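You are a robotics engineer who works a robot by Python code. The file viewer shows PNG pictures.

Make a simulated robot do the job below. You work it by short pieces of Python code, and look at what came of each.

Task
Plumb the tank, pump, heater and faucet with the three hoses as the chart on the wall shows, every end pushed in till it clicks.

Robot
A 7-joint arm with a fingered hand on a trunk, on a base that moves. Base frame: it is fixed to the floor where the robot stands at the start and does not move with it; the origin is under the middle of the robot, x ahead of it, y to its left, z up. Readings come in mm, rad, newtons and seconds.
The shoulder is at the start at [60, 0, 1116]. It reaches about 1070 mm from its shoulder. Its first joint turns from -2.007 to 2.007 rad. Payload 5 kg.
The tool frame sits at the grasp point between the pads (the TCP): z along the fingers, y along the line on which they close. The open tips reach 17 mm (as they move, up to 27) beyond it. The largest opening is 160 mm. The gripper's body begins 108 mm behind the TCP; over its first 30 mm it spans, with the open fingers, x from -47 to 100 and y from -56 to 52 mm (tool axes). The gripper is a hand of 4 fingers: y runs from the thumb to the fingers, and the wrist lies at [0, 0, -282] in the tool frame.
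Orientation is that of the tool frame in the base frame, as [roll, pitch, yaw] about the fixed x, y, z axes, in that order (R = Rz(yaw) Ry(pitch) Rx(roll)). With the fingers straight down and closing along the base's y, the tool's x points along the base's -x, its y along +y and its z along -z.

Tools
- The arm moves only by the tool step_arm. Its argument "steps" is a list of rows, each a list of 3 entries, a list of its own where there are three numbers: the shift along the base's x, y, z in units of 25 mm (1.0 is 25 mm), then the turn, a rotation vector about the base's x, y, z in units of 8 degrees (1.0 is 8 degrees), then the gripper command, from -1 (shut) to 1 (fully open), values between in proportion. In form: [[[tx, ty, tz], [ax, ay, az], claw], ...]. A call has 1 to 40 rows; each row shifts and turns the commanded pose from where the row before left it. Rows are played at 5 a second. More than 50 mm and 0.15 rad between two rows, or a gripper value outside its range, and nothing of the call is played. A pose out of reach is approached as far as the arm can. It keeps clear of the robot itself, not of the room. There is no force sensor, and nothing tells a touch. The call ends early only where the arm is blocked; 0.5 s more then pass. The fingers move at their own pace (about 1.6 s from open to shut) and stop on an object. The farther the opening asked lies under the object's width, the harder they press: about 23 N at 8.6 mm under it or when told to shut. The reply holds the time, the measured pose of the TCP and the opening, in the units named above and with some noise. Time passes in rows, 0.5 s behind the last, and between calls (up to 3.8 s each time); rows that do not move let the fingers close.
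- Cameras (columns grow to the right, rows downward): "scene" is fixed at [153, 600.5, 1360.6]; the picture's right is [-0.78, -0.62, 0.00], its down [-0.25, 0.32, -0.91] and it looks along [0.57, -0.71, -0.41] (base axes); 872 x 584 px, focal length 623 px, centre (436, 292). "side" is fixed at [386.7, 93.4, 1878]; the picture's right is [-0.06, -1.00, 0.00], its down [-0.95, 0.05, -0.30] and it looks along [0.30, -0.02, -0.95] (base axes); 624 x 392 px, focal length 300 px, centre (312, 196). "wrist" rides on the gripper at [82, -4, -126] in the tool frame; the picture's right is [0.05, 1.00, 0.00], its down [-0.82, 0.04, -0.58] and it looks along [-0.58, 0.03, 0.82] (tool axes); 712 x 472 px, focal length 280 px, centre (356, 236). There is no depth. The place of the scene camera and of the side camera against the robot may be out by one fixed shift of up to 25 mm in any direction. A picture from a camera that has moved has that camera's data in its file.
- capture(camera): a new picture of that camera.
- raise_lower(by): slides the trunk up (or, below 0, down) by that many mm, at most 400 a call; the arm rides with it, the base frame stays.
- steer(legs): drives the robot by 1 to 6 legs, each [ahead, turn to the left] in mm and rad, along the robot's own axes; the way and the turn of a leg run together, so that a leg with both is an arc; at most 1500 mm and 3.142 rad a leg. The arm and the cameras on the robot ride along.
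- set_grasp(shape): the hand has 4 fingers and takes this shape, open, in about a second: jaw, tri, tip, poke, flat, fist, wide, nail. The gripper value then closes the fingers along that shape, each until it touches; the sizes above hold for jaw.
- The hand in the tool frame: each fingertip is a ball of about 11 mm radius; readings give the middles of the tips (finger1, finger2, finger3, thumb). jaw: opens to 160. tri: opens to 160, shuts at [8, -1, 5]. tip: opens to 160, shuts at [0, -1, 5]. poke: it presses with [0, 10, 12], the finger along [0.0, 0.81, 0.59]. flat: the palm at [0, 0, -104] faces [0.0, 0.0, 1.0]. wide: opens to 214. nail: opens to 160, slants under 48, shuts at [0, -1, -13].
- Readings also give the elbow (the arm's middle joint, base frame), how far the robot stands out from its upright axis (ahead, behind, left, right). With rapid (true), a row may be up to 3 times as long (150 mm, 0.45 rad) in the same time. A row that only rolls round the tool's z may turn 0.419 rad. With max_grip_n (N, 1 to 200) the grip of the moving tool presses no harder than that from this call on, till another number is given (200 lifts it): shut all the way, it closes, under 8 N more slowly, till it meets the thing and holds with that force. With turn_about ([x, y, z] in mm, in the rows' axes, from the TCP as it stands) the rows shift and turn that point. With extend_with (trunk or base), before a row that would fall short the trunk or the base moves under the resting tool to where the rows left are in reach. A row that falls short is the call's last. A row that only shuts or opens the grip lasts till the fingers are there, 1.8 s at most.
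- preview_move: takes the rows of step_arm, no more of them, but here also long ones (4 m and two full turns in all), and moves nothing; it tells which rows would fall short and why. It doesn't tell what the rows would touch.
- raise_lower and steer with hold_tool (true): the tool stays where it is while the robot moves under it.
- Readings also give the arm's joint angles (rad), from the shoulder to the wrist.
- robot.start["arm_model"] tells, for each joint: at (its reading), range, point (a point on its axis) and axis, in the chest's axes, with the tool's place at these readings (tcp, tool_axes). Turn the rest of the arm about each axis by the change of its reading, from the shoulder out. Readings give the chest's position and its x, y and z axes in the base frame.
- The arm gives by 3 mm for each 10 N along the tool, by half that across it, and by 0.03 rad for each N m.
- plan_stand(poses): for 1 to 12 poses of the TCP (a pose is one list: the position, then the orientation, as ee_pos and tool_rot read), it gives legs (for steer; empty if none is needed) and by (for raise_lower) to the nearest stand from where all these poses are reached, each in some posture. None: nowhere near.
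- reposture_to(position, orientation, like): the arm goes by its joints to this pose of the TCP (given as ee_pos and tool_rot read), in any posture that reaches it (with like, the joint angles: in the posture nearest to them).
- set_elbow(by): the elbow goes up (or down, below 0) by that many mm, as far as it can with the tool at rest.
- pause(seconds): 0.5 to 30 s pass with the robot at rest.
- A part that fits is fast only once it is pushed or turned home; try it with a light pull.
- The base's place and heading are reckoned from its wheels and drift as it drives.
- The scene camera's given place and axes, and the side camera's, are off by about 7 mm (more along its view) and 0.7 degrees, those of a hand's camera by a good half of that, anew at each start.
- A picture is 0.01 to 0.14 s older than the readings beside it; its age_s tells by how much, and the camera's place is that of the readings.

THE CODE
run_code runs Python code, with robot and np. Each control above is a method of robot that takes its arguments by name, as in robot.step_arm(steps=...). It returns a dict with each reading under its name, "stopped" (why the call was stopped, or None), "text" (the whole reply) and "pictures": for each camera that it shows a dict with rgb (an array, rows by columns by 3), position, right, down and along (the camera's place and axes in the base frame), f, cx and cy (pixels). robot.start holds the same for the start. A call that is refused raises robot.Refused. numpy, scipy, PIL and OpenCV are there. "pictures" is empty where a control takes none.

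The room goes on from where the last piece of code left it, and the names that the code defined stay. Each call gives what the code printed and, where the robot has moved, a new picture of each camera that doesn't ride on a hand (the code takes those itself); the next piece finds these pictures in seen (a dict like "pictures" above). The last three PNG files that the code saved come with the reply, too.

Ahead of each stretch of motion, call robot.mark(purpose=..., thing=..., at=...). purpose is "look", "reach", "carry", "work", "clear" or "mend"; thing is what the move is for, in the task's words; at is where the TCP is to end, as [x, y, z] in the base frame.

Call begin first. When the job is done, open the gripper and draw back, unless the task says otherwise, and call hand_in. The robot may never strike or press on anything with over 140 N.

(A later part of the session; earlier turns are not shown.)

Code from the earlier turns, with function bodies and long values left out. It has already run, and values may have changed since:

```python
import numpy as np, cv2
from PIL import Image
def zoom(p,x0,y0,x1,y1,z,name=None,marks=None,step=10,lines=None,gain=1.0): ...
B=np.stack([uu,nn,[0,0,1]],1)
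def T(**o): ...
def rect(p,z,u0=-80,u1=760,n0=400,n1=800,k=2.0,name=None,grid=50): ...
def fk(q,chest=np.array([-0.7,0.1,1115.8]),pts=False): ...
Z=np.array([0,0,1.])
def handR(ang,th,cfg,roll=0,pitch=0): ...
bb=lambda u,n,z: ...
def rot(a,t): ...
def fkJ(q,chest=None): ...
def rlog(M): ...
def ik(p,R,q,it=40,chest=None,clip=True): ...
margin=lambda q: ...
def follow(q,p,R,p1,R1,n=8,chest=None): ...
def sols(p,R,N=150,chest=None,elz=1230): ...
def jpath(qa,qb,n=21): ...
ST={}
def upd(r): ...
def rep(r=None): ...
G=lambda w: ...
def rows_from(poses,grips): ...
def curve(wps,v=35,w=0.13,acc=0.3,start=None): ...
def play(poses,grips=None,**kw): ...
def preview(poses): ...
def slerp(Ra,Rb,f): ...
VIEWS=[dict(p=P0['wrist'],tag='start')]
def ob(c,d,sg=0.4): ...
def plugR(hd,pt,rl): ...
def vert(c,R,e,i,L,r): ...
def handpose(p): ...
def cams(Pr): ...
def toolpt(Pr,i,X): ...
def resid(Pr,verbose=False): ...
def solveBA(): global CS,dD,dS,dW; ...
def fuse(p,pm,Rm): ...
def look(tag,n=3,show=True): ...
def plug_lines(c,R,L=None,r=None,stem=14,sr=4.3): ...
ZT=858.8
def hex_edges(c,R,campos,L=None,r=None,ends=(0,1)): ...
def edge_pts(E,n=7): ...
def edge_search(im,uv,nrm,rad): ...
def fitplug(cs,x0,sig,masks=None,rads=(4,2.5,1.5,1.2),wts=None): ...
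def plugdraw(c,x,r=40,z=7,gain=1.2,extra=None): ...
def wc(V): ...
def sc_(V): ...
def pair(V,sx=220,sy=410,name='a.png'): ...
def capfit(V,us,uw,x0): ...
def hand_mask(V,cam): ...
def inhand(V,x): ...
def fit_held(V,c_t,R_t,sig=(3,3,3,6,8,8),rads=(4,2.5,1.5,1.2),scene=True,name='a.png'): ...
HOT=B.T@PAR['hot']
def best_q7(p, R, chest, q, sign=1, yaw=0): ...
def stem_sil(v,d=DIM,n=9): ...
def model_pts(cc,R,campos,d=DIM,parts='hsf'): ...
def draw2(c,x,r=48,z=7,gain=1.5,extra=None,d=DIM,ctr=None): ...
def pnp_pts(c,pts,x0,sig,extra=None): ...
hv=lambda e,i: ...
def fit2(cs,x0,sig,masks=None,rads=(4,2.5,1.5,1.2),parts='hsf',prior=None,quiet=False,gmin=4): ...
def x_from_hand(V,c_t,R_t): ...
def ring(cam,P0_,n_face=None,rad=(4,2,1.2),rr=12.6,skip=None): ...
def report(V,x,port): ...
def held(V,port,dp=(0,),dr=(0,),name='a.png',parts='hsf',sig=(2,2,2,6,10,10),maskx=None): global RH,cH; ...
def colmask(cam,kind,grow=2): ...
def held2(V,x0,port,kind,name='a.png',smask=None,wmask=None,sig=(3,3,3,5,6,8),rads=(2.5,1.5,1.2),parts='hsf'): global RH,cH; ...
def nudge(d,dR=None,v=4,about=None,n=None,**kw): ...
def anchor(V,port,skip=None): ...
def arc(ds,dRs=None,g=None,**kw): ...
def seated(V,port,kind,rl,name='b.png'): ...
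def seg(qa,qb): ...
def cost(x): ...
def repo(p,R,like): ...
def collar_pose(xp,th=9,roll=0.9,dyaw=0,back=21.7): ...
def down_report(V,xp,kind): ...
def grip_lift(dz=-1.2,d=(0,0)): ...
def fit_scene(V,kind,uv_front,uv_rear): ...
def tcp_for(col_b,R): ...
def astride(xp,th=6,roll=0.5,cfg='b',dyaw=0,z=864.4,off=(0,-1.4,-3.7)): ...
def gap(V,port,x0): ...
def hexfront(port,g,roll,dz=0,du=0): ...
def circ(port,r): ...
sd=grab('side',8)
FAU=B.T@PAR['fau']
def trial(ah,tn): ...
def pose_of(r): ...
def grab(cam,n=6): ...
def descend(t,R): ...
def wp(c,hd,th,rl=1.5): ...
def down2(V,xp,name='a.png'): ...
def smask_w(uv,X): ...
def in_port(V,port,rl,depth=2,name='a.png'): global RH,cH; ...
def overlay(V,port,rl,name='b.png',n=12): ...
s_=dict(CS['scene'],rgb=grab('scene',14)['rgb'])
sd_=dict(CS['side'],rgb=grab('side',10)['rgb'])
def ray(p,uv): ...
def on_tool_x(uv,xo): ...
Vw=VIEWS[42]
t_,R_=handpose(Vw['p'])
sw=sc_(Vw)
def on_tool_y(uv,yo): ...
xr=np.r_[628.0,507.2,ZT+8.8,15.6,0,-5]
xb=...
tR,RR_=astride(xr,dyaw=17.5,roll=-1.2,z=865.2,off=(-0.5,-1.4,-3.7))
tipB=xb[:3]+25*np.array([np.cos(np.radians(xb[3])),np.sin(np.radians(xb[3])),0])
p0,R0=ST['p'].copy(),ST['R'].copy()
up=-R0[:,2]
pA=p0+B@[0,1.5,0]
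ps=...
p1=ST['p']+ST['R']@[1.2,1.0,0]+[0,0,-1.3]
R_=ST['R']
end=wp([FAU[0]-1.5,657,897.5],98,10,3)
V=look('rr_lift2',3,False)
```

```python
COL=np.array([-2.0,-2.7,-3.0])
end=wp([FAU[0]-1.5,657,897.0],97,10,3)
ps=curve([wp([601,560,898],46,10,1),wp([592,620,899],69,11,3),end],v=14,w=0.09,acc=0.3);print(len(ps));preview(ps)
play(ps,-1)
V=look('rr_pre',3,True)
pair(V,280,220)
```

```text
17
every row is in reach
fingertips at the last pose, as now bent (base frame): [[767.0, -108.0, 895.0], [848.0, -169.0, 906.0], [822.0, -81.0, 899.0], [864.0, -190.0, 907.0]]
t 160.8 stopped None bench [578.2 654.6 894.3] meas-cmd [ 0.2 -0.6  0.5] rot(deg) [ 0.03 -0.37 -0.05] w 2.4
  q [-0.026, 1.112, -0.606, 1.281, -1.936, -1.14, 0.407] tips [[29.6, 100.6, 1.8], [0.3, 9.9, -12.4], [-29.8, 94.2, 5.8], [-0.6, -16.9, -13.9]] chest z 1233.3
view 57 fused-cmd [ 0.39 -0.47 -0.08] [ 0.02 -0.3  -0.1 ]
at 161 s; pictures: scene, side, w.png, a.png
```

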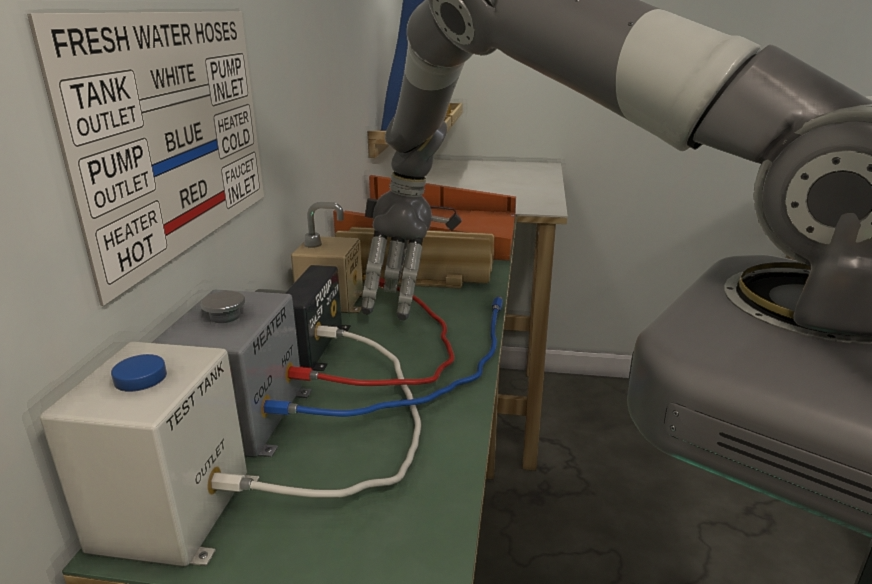

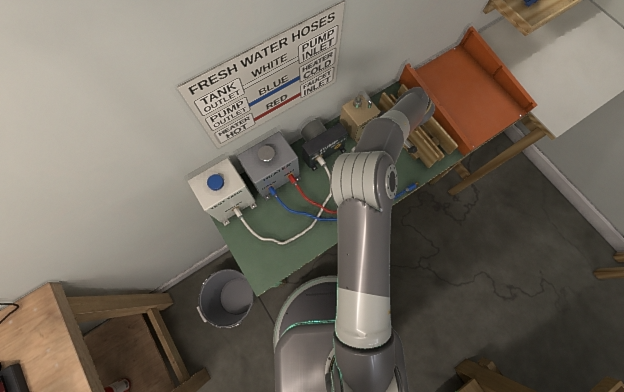

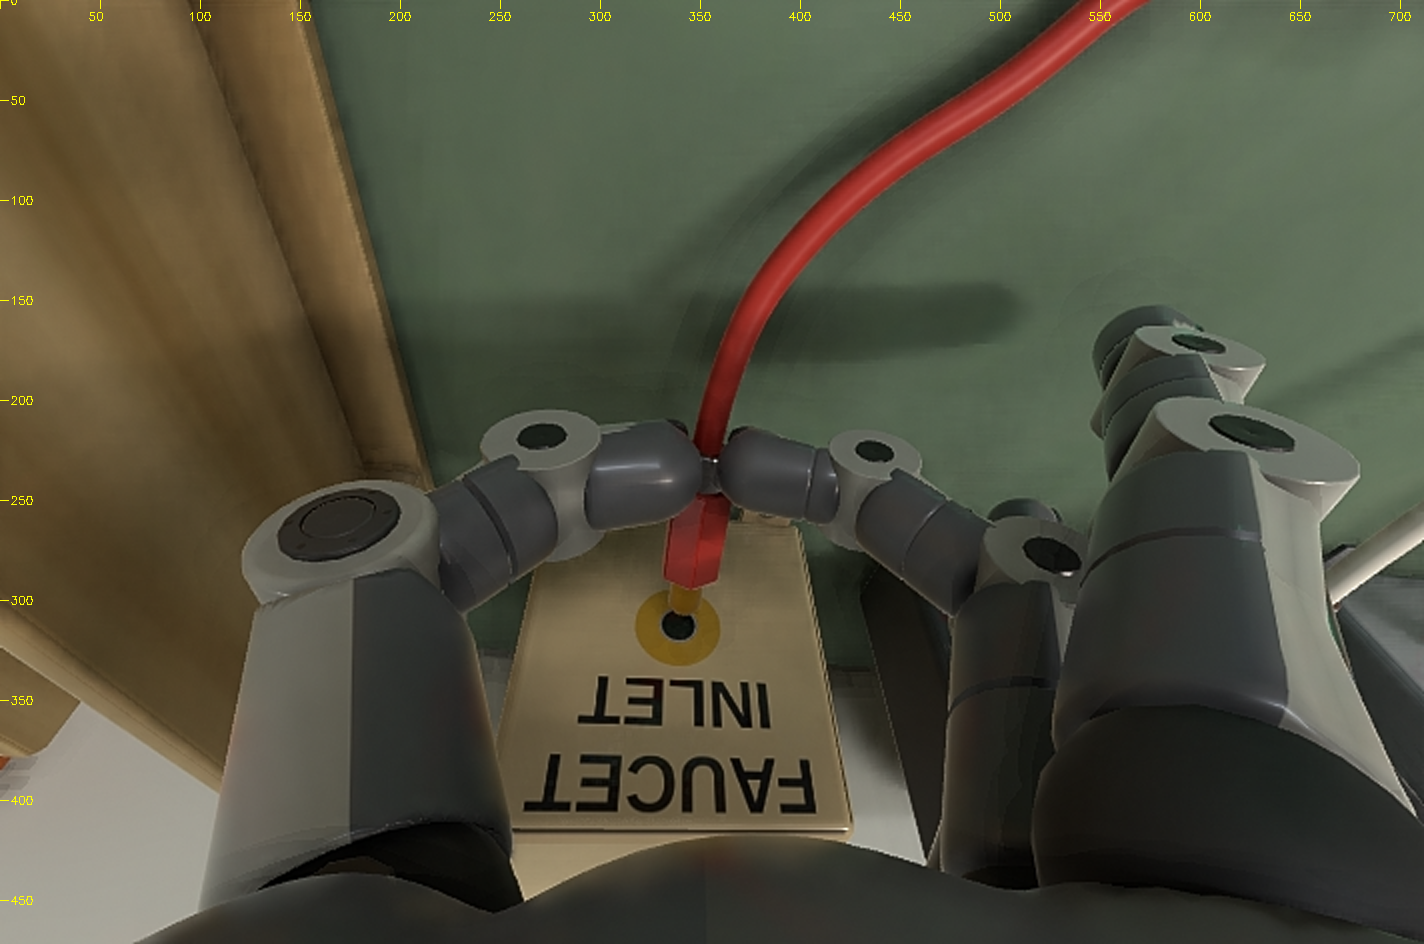

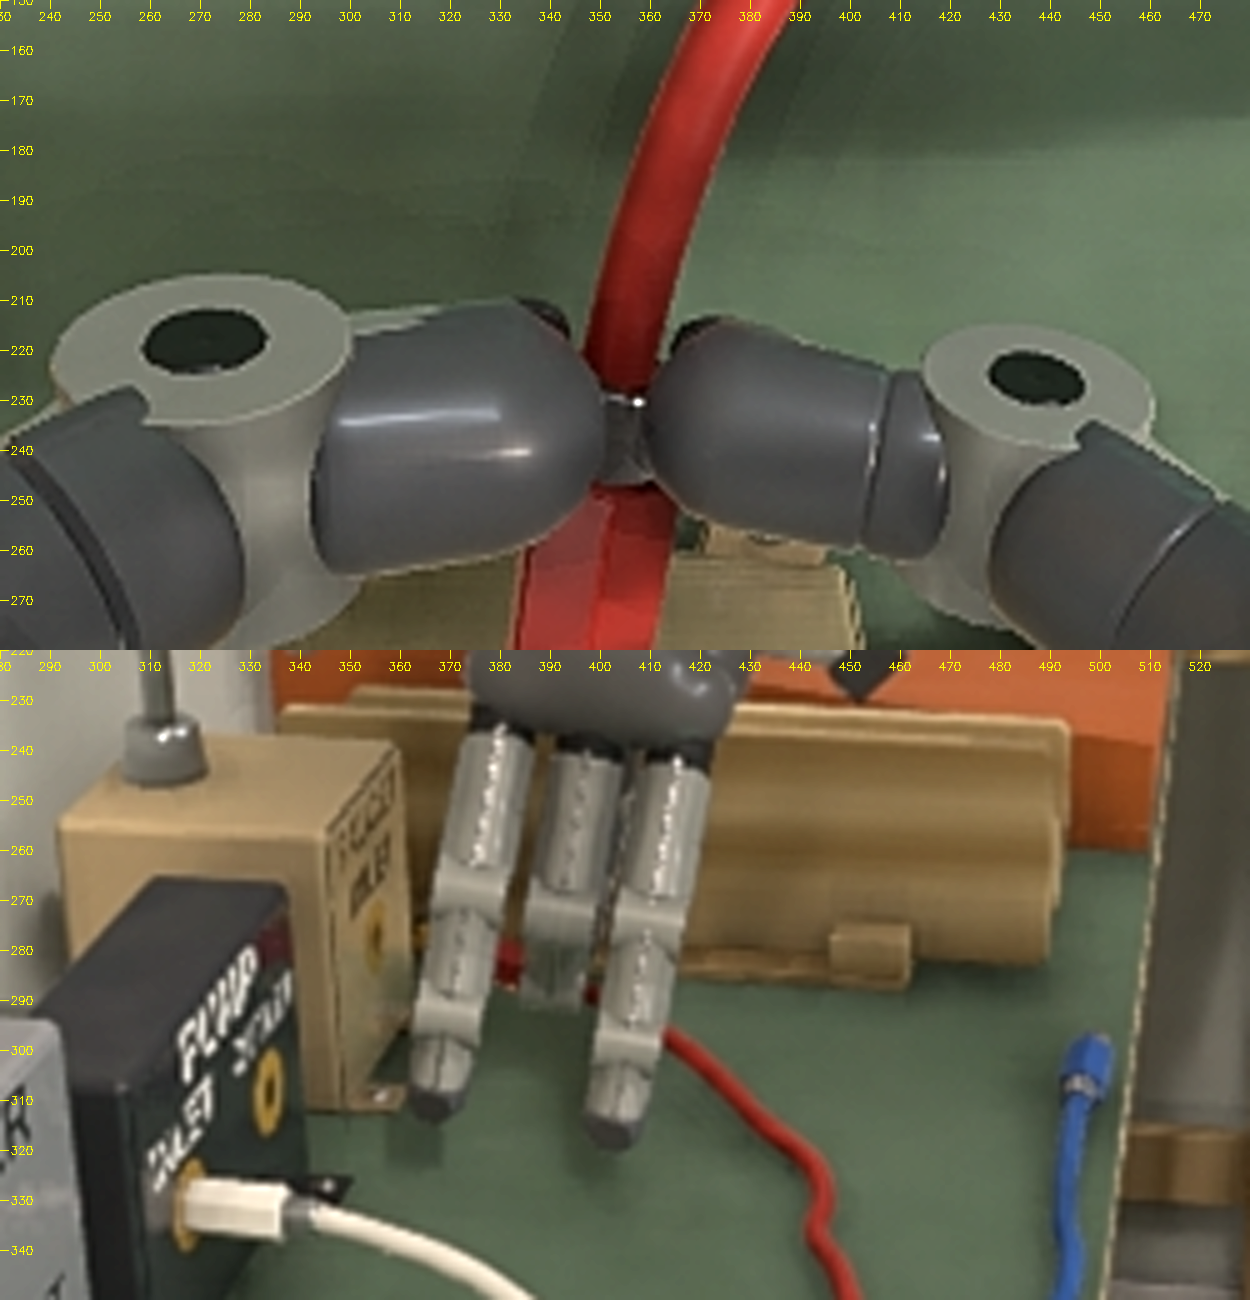

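```python
anchor(V,FAU)
RH=rot(Z,np.radians(7))@np.diag([-1.,1,-1]);cH=np.array([-2.5,-2.5,-3.])+21.5*RH[:,0];print(RH[:,0])
x,P,tip,sph,col=held(V,FAU,dp=(3,7,11),dr=(0,),name='b.png')
def smask_r(uv,X): return (uv[:,0]>380)&(uv[:,0]<384.5)|(uv[:,0]<365.5)
x,P,tip,sph,col=held2(V,x+[0,1.0,-0.7,0,0,0],FAU,'r',smask=smask_r)
```

```text
anchor shift [1.66 0.37 0.45] ring r 14.02 n 46
[-0.993 -0.122  0.   ]
plug [582.56 678.   904.79  89.24  20.21   4.74] fit 0.32 75
in hand: centre [-23.9  -4.8  -6.8] tilt -10.7 side -6.2
collar in hand [-2.9 -2.5 -2.8]
port seen [582.09 722.95 909.86] r 13.99 n46 | tip-port [  0.83 -17.53   5.03] nose centre-port [  0.78 -21.28   3.65] collar-port [  0.2  -65.13 -12.49]
plug [582.59 678.08 904.67  89.19  20.4    4.09] sd [0.1  0.28 0.2  0.39 0.52 1.06] rms 0.57 97
in hand: centre [-24.   -4.9  -6.6] tilt -10.9 side -6.3
collar in hand [-3.  -2.5 -2.6]
port seen [582.09 722.95 909.86] r 13.99 n46 | tip-port [  0.88 -17.48   5.  ] nose centre-port [  0.83 -21.23   3.6 ] collar-port [  0.21 -65.02 -12.68]
at 161 s; pictures: b.png, a.png
```

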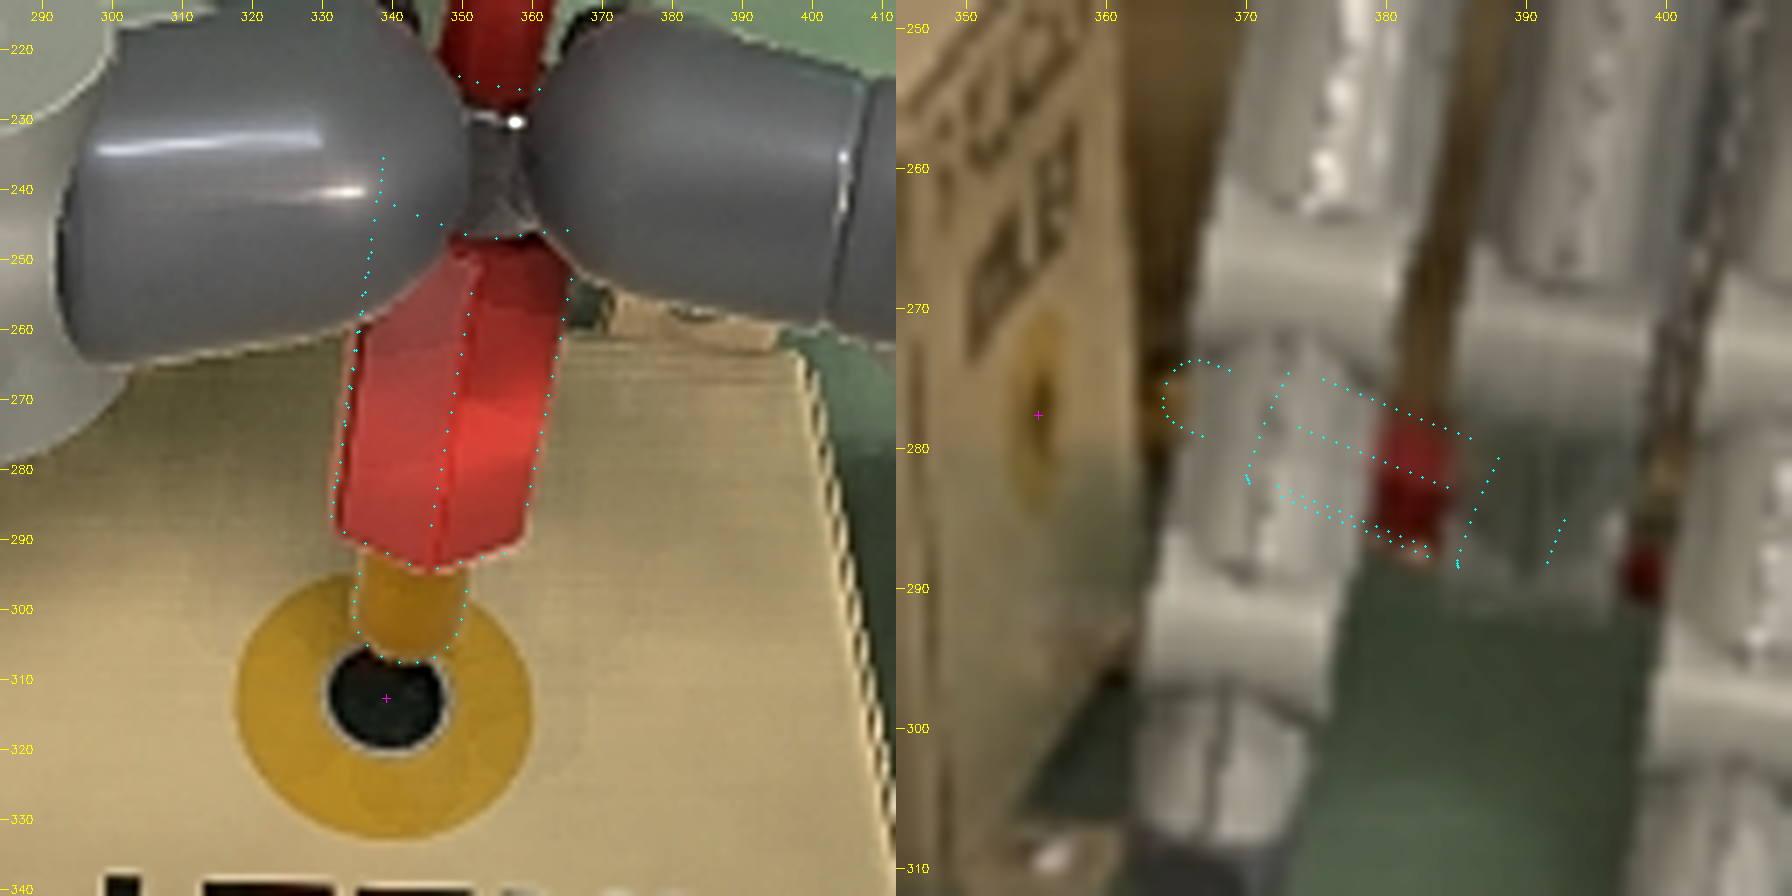

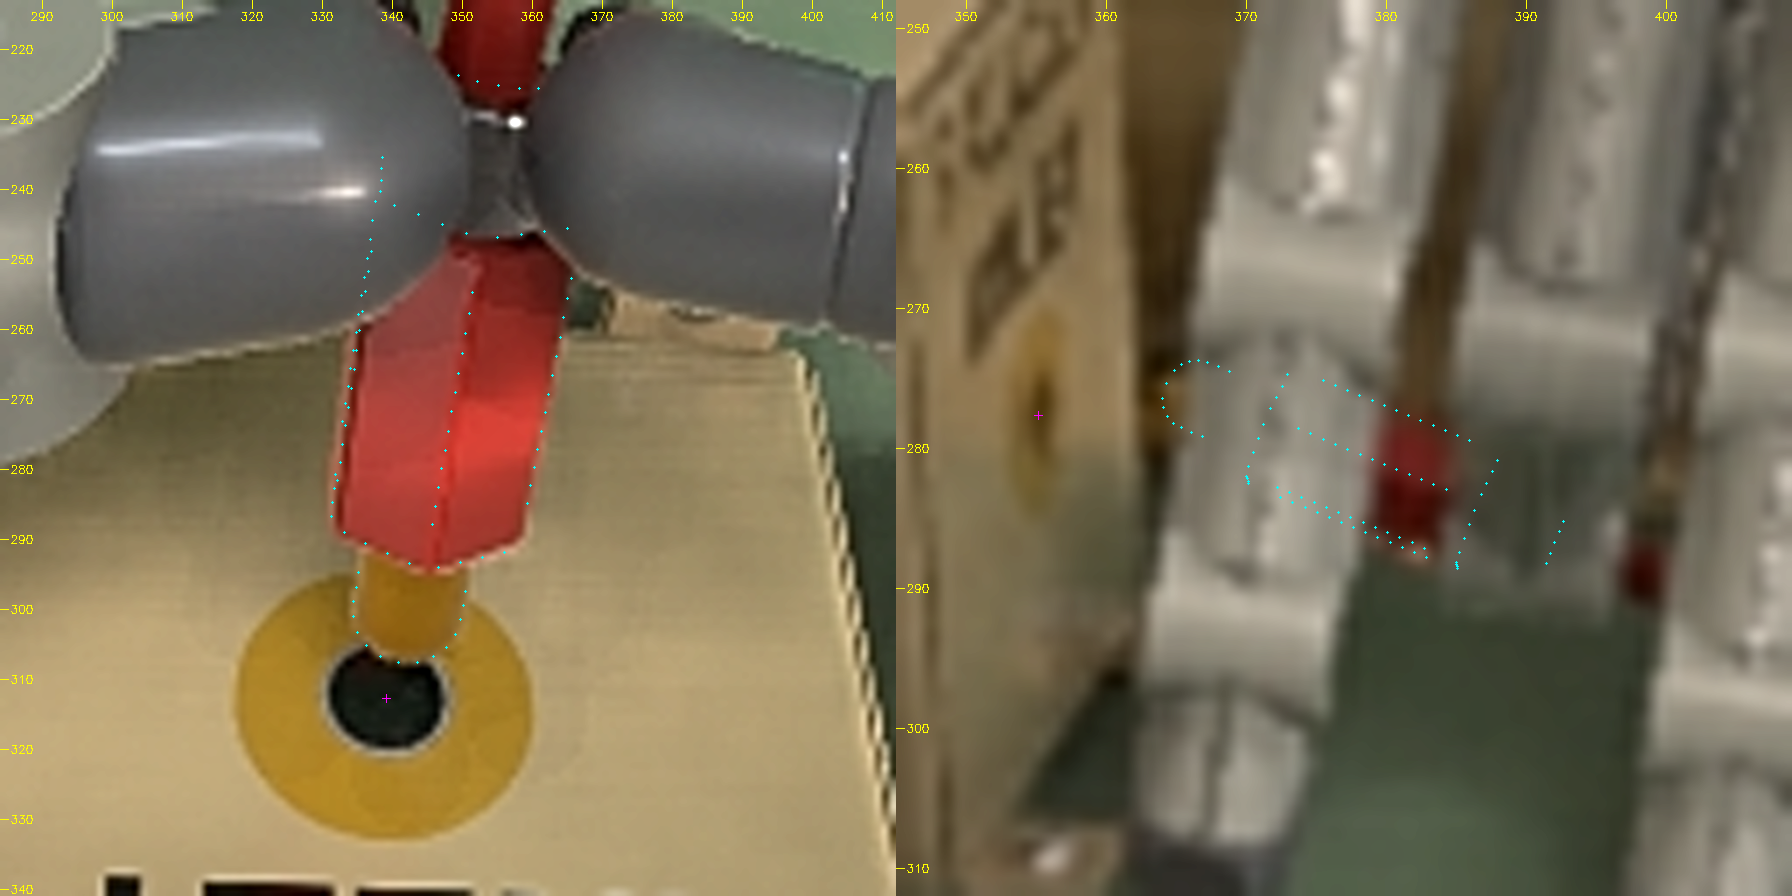

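```python
COL=cH-21.5*RH[:,0]
robot.mark(purpose='work',thing='push red hose end into faucet INLET',at=list(np.round(ST['p']+B@[0,30,13],1)))
arc([[-0.4,4,-1.0],[-0.9,9,-2.0],[-1.1,12.3,-2.4],[-1.1,13.7,-2.4]])
V=look('rr_mouth',3,False);anchor(V,FAU)
x,P,tip,sph,col=held(V,FAU,dp=(0,-3),dr=(0,),name='a.png')
```

```text
t 161.9 stopped None bench [577.6 668.7 892.2] meas-cmd [ 0.8 -0.2  0.8] rot(deg) [ 0.   -0.15  0.22] w 2.0
  q [-0.028, 1.136, -0.602, 1.232, -1.939, -1.155, 0.443] tips [[29.6, 100.6, 1.8], [0.3, 9.9, -12.4], [-29.8, 94.2, 5.8], [-0.6, -16.9, -13.9]] chest z 1233.3
view 58 fused-cmd [ 0.62 -0.21  0.19] [-0.02 -0.14  0.28]
anchor shift [1.75 0.42 0.01] ring r 14.07 n 38
plug [581.99 692.49 902.99  88.98  18.83   5.67] fit 0.41 78
in hand: centre [-24.5  -5.2  -7.5] tilt -9.4 side -6.9
collar in hand [-3.4 -2.6 -4. ]
port seen [582.1  722.95 909.86] r 14.02 n38 | tip-port [ 0.38 -2.8   2.56] nose centre-port [ 0.31 -6.59  1.27] collar-port [ -0.47 -50.81 -13.81]
at 162 s; pictures: scene, side, a.png
```

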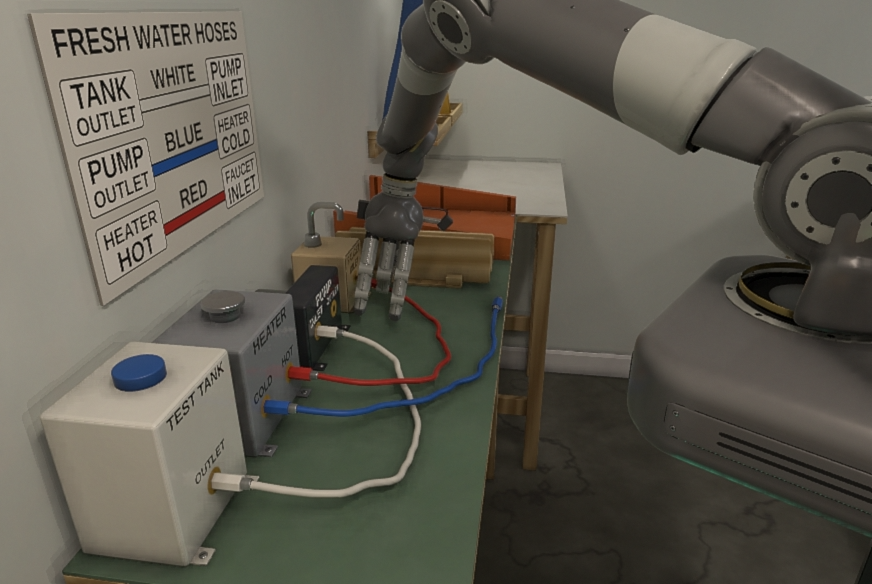

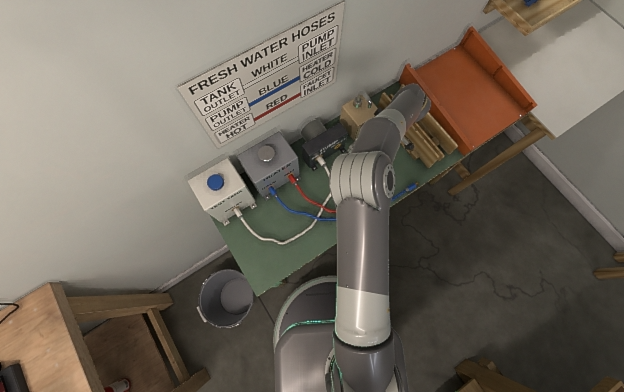

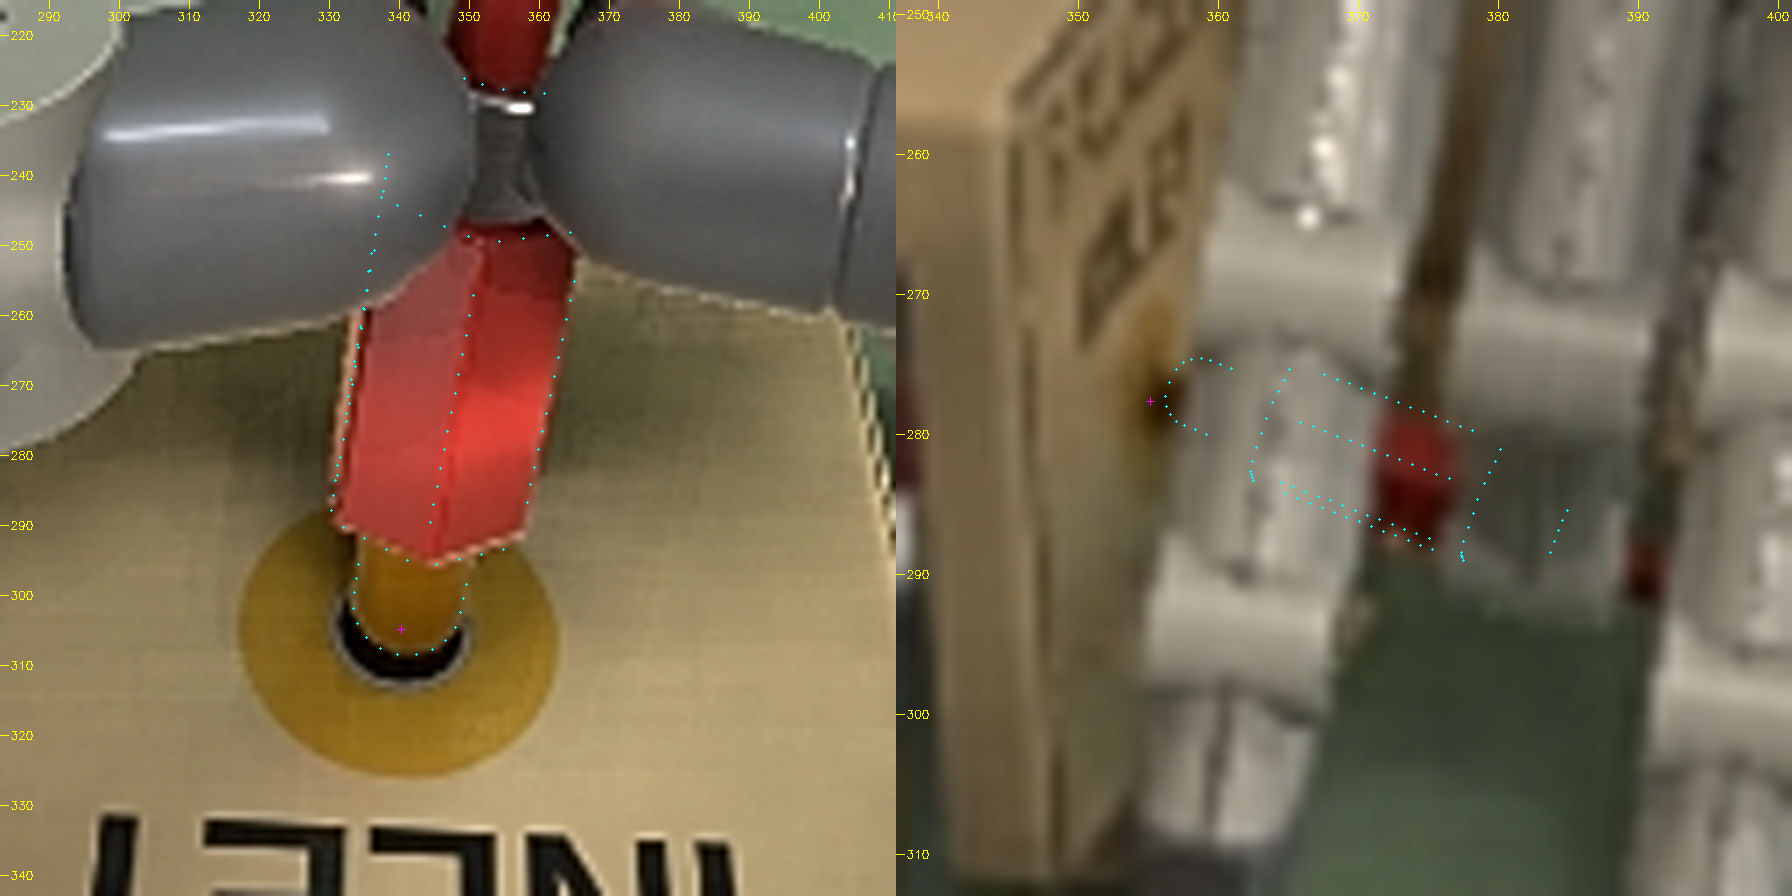

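```python
COL=np.array([-3.5,-2.6,-3.0])
arc([[-0.2,2.5,-0.4],[-0.2,5.5,-0.4],[-0.1,6.8,1.5],[0.1,7.5,5],[0.2,8.2,9],[0.3,9,12.3],[0.3,9.8,14.2]])
V=look('rr_in',3,False)
x,P,tip,sph,col=in_port(V,FAU,4,depth=3)
```

```text
t 163.6 stopped None bench [578.4 676.6 905.4] meas-cmd [ 1.2 -2.2 -0.2] rot(deg) [-0.23 -0.17  0.16] w 2.0
  q [-0.031, 1.129, -0.609, 1.201, -1.948, -1.19, 0.489] tips [[29.6, 100.6, 1.8], [0.3, 9.9, -12.4], [-29.8, 94.2, 5.8], [-0.6, -16.9, -13.9]] chest z 1233.3
view 59 fused-cmd [ 1.98 -1.73 -0.53] [-0.2  -0.21  0.1 ]
anchor shift [1.75 0.47 0.03] ring r 14.07 n 33
in hand: centre [-21.7  -4.5  -0.8] tilt 8.5 side -5.3
plug [583.23 699.   910.59  91.58   2.94  -7.38] fit 0.24 50
in hand: centre [-21.7  -4.7  -2. ] tilt 6.6 side -5.3
collar in hand [-0.5 -2.7 -4.5]
port seen [582.09 722.95 909.85] r 14.03 n33 | tip-port [0.33 5.22 2.23] nose centre-port [0.44 1.23 2.03] collar-port [  1.73 -45.42  -0.37]
at 164 s; pictures: scene, side, a.png
```

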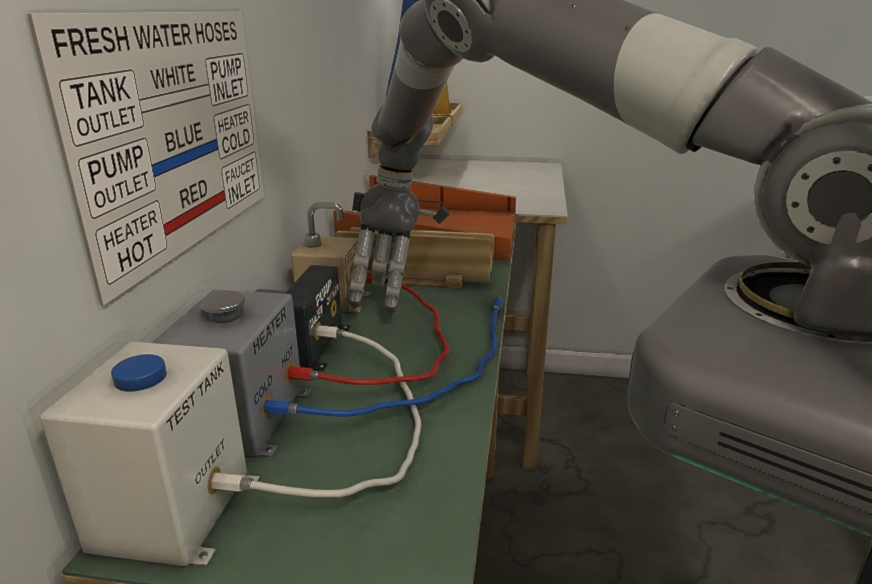

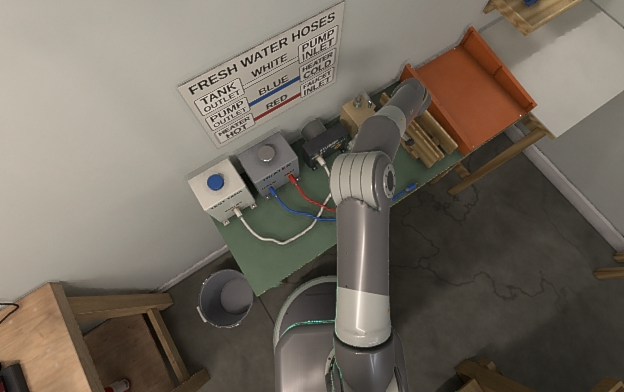

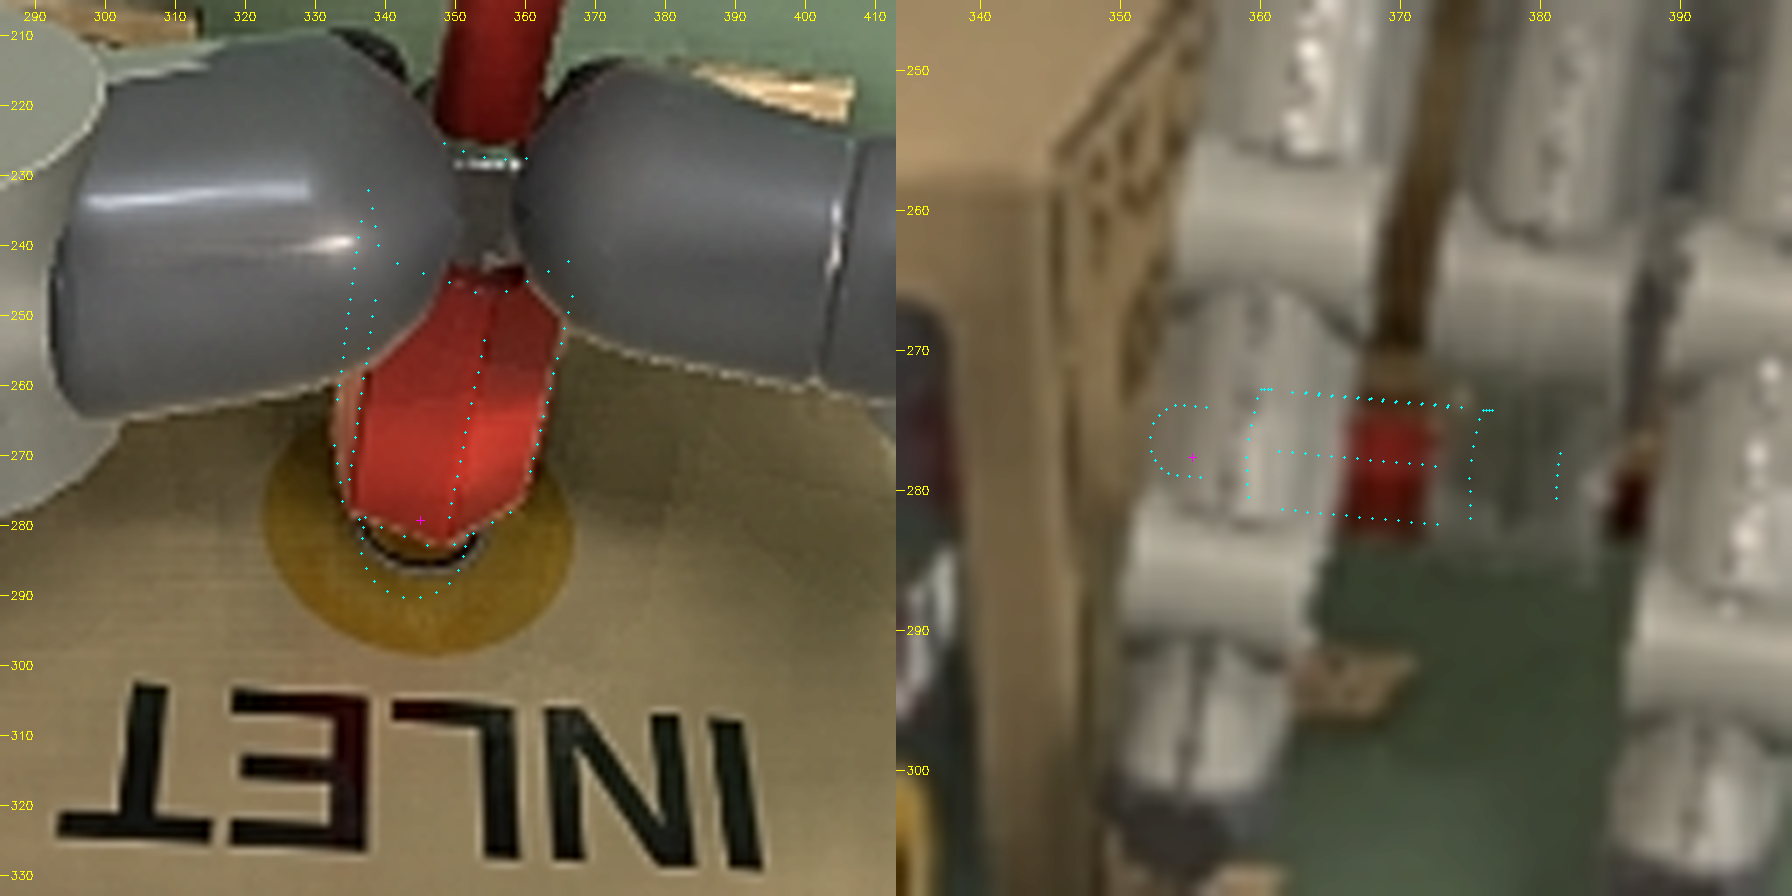

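```python
COL=np.array([-1.5,-2.7,-3.0])
arc([[-0.8,2.3,0.9],[-1.4,5.3,1.4],[-1.8,8.5,1.6],[-2.1,11.5,1.7],[-2.2,13.7,1.7]],max_grip_n=10)
V=look('rr_home',3,False);anchor(V,FAU);gap(V,FAU,np.r_[FAU+[0,-15.2,0],90,0,-7])
overlay(V,FAU,-7)
```

```text
t 164.8 stopped None bench [579.4 683.9 906. ] meas-cmd [ 4.5 -8.5 -1.3] rot(deg) [-0.67 -0.34 -0.14] w 2.0
  q [-0.037, 1.141, -0.611, 1.171, -1.951, -1.206, 0.525] tips [[29.6, 100.6, 1.8], [0.3, 9.9, -12.4], [-29.8, 94.2, 5.8], [0.0, -17.3, -13.0]] chest z 1231.6
view 60 fused-cmd [ 3.95 -8.28 -1.58] [-0.62 -0.28 -0.16]
anchor shift [1.06 0.38 0.66] ring r 13.99 n 40
gap on axis 1.43 [582.62 706.8  910.45  91.52  -0.42  -9.17] 0.3 51
at 165 s; pictures: scene, side, b.png
```

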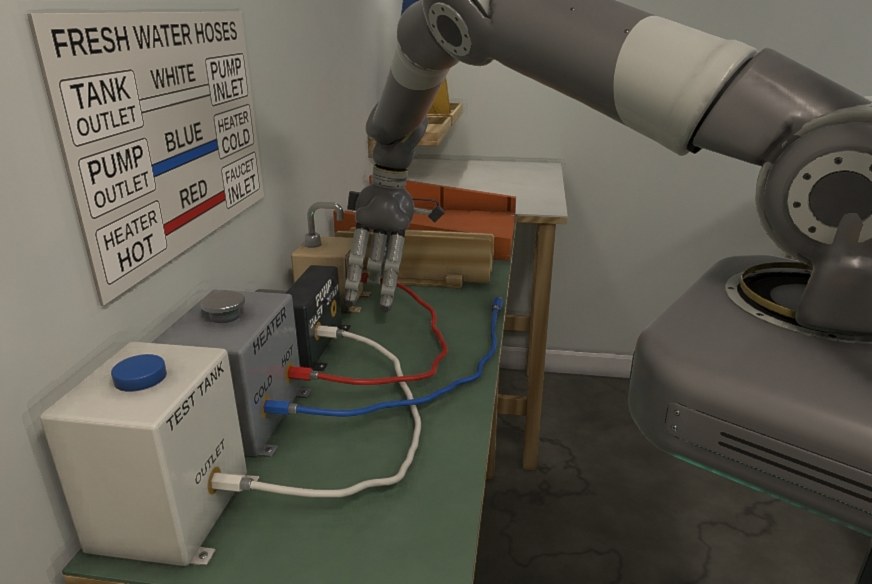

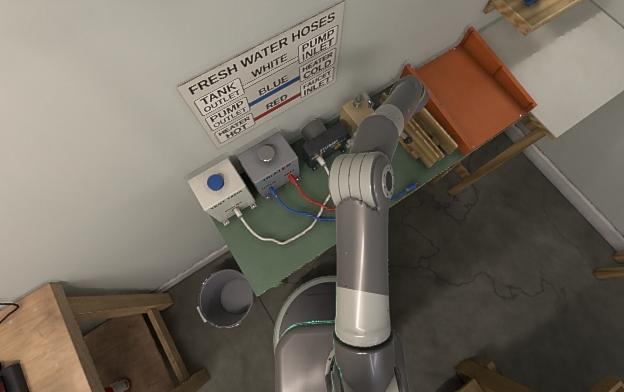

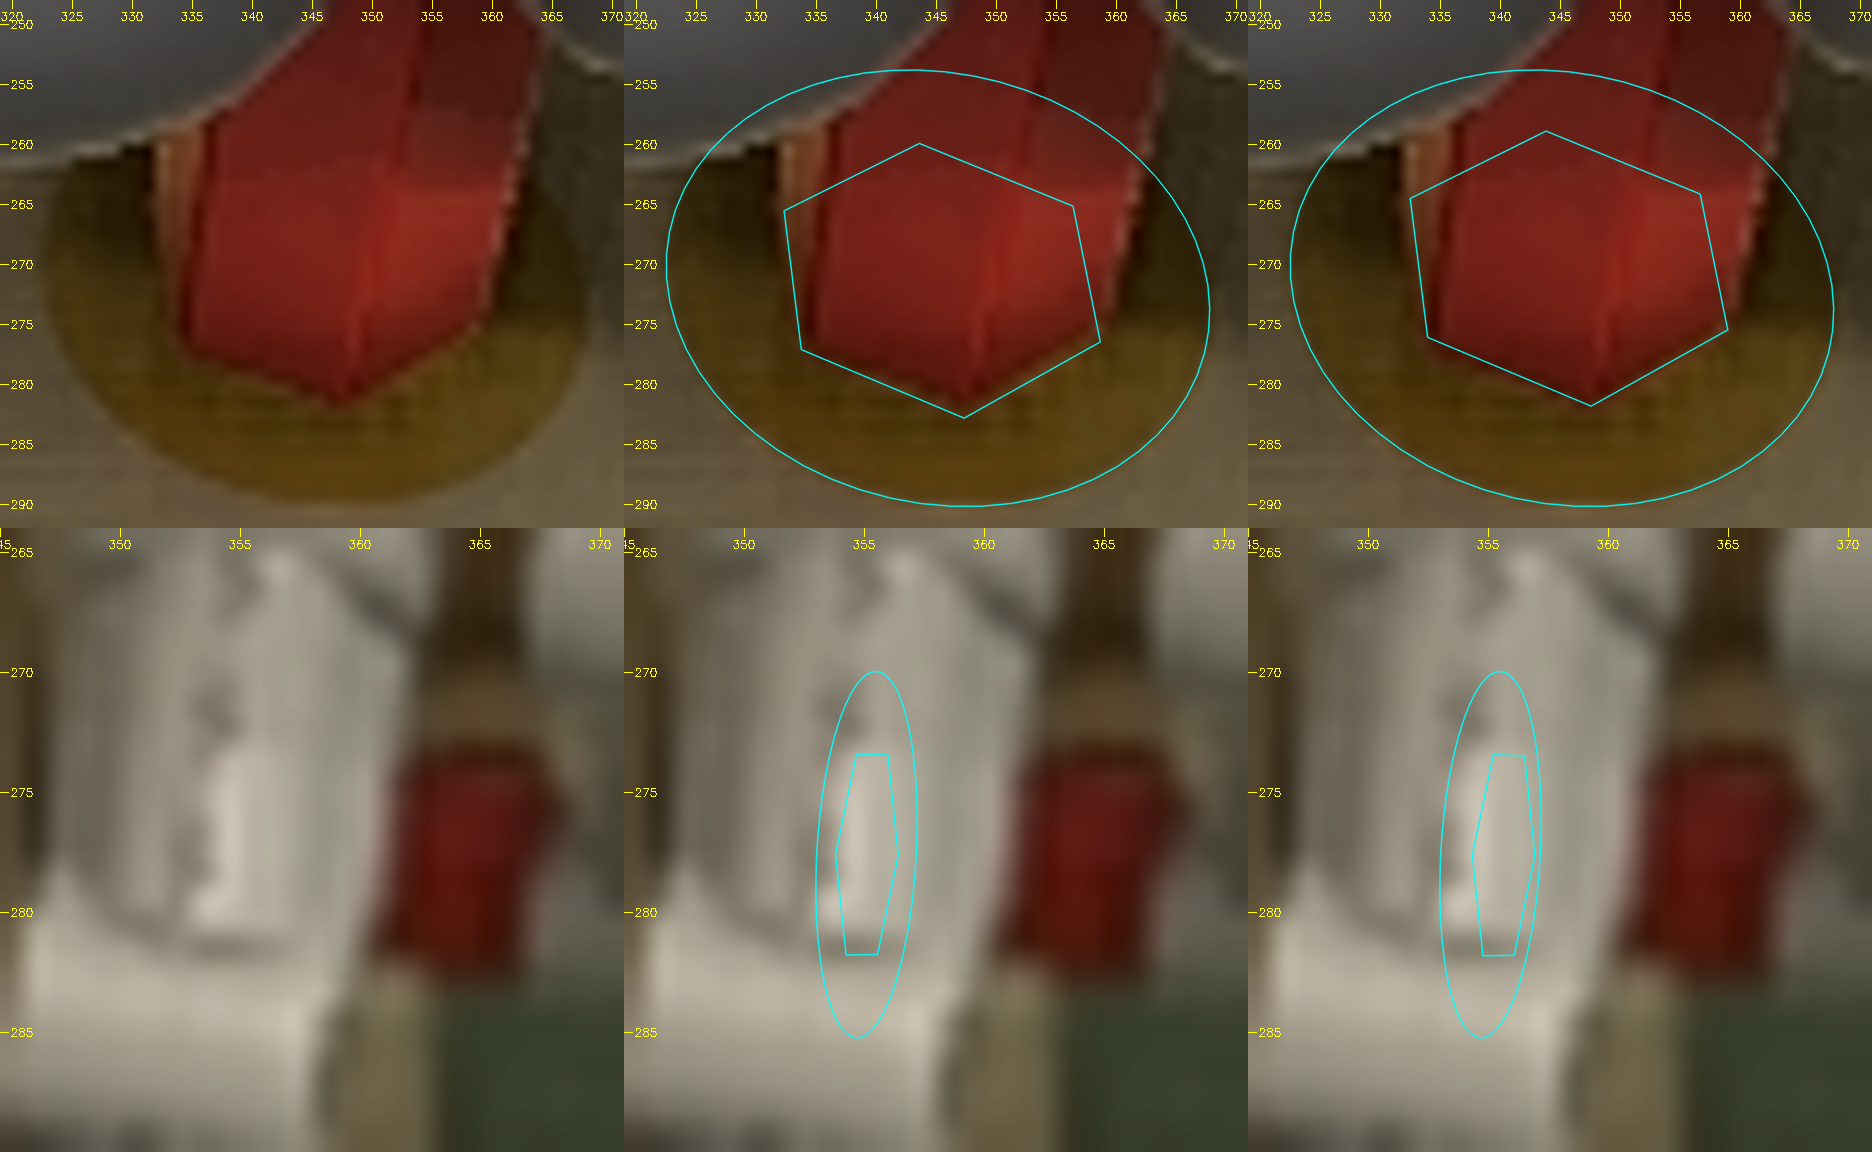

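```python
for i,v in enumerate(VIEWS):
    if v['tag'] in ('hot6','hot7','hot8'):
        best=None
        for rl in (-15,-5,5,15):
            gap(v,HOT,np.r_[HOT+[0,-15.2,0],90,0,rl])
        print(i,v['tag'])
print(ring(wc(V),FAU))
Image.fromarray(np.hstack([zoom(VIEWS[i]['p'],310,215,390,310,8,gain=1.5) for i in (22,23,60)])).save('a.png')
```

```text
gap on axis 1.13 [252.41 706.91 909.82  91.6    1.26 -34.39] 0.56 47
gap on axis 0.45 [253.35 707.68 908.54  94.3    4.95  -1.82] 0.66 33
gap on axis 1.20 [253.13 706.87 909.61  93.65   1.87  17.08] 0.3 51
gap on axis 1.22 [252.97 706.84 909.69  93.19   1.64  19.09] 0.29 47
22 hot6
gap on axis 1.14 [252.29 706.9  910.06  91.25   0.58 -34.05] 0.55 46
gap on axis 0.02 [252.86 708.08 908.57  92.87   4.85   7.6 ] 0.52 40
gap on axis 1.14 [252.97 706.92 909.86  93.18   1.14  17.86] 0.29 45
gap on axis 1.08 [252.86 706.97 909.77  92.86   1.42  18.64] 0.22 47
23 hot7
gap on axis 1.62 [251.56 706.42 909.94  89.21   0.95 -32.48] 0.5 47
gap on axis 0.87 [252.48 707.19 909.29  91.8    2.8  -13.53] 0.55 33
gap on axis 1.56 [252.23 706.49 909.54  91.08   2.07  16.35] 0.3 42
gap on axis 1.58 [252.2  706.46 909.6   91.     1.91  17.23] 0.21 42
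24 hot8
(array([582.095, 722.948, 909.858]), np.float64(13.954735583624533), np.int64(40))
at 165 s; pictures: a.png
```

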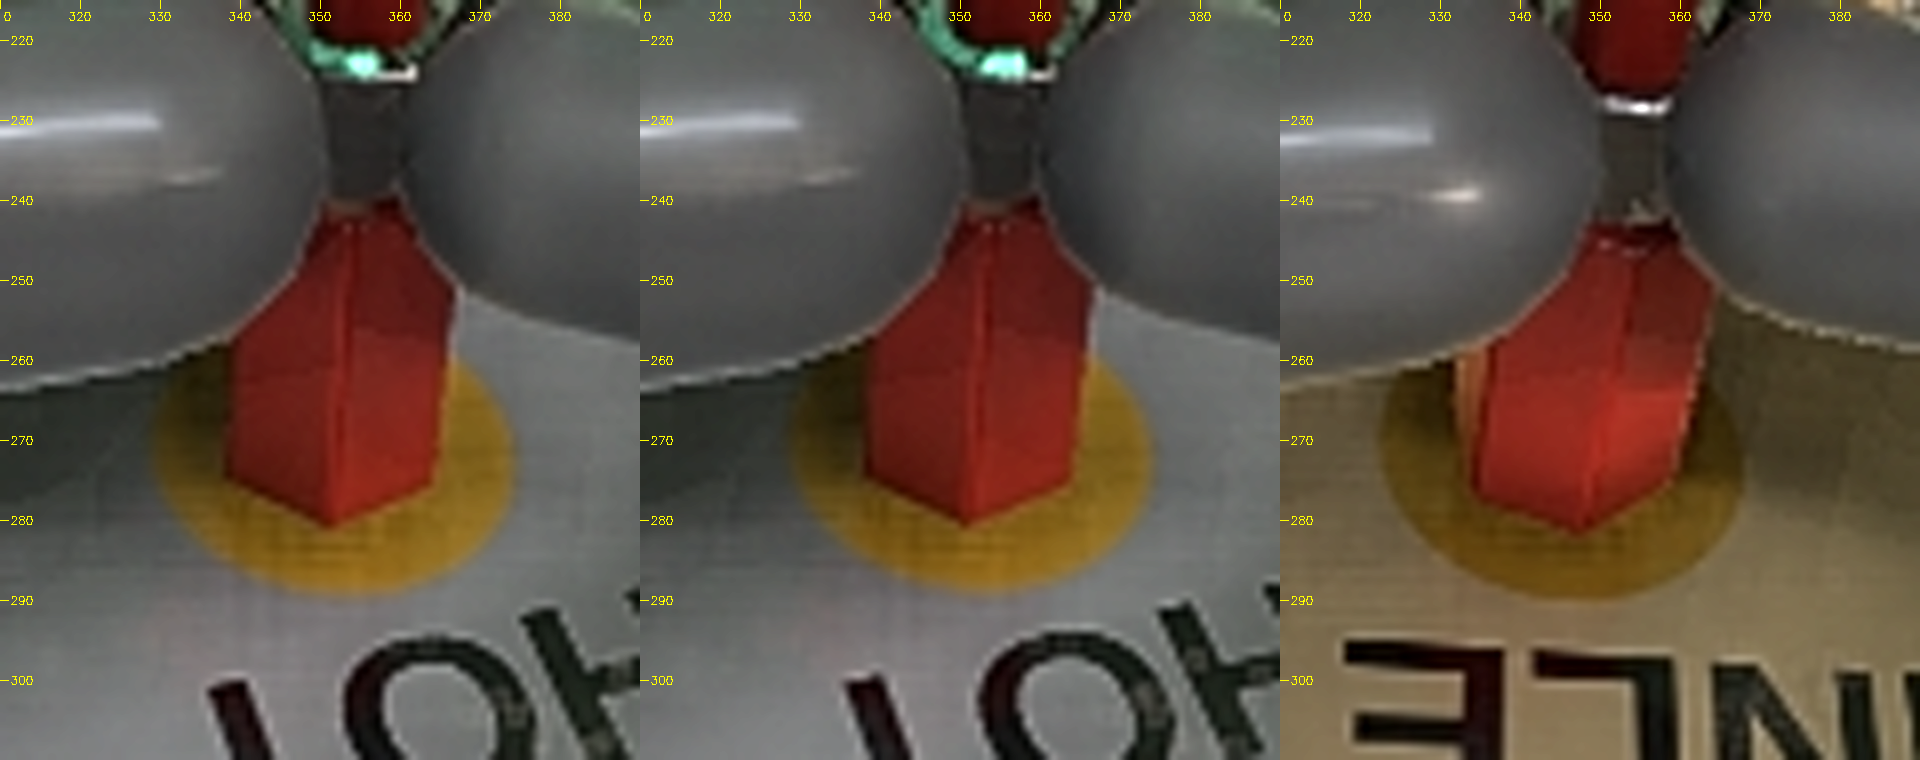

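```python
arc([[-0.8,2.2,0.4],[-0.8,2.2,0.4],[0.6,-2.5,0],[2.2,-7,-0.5],[3.2,-11,-0.9],[3.4,-13,-1.0]])
V=look('rr_pull',3,False);anchor(V,FAU);gap(V,FAU,np.r_[FAU+[0,-15.2,0],90,0,-9])
overlay(V,FAU,-9)
s_=dict(CS['scene'],rgb=grab('scene',14)['rgb'])
rect(s_,ZT+6,u0=100,u1=720,n0=430,n1=740,k=2.6,name='a.png');
```

```text
t 166.5 stopped None bench [577.7 681.7 907.2] meas-cmd [-0.6  2.2  0.9] rot(deg) [ 0.13 -0.3   0.42] w 1.3
  q [-0.033, 1.131, -0.609, 1.196, -1.943, -1.192, 0.49] tips [[29.6, 100.6, 1.8], [0.3, 9.9, -12.4], [-29.8, 94.2, 5.8], [0.0, -17.3, -13.0]] chest z 1231.6
view 61 fused-cmd [ 0.18  2.21 -0.14] [ 0.1  -0.28  0.37]
anchor shift [0.89 0.53 0.48] ring r 14.06 n 37
gap on axis 1.01 [582.15 707.22 909.4   90.13   2.61 -10.27] 0.26 51
at 166 s; pictures: scene, side, b.png, a.png
```

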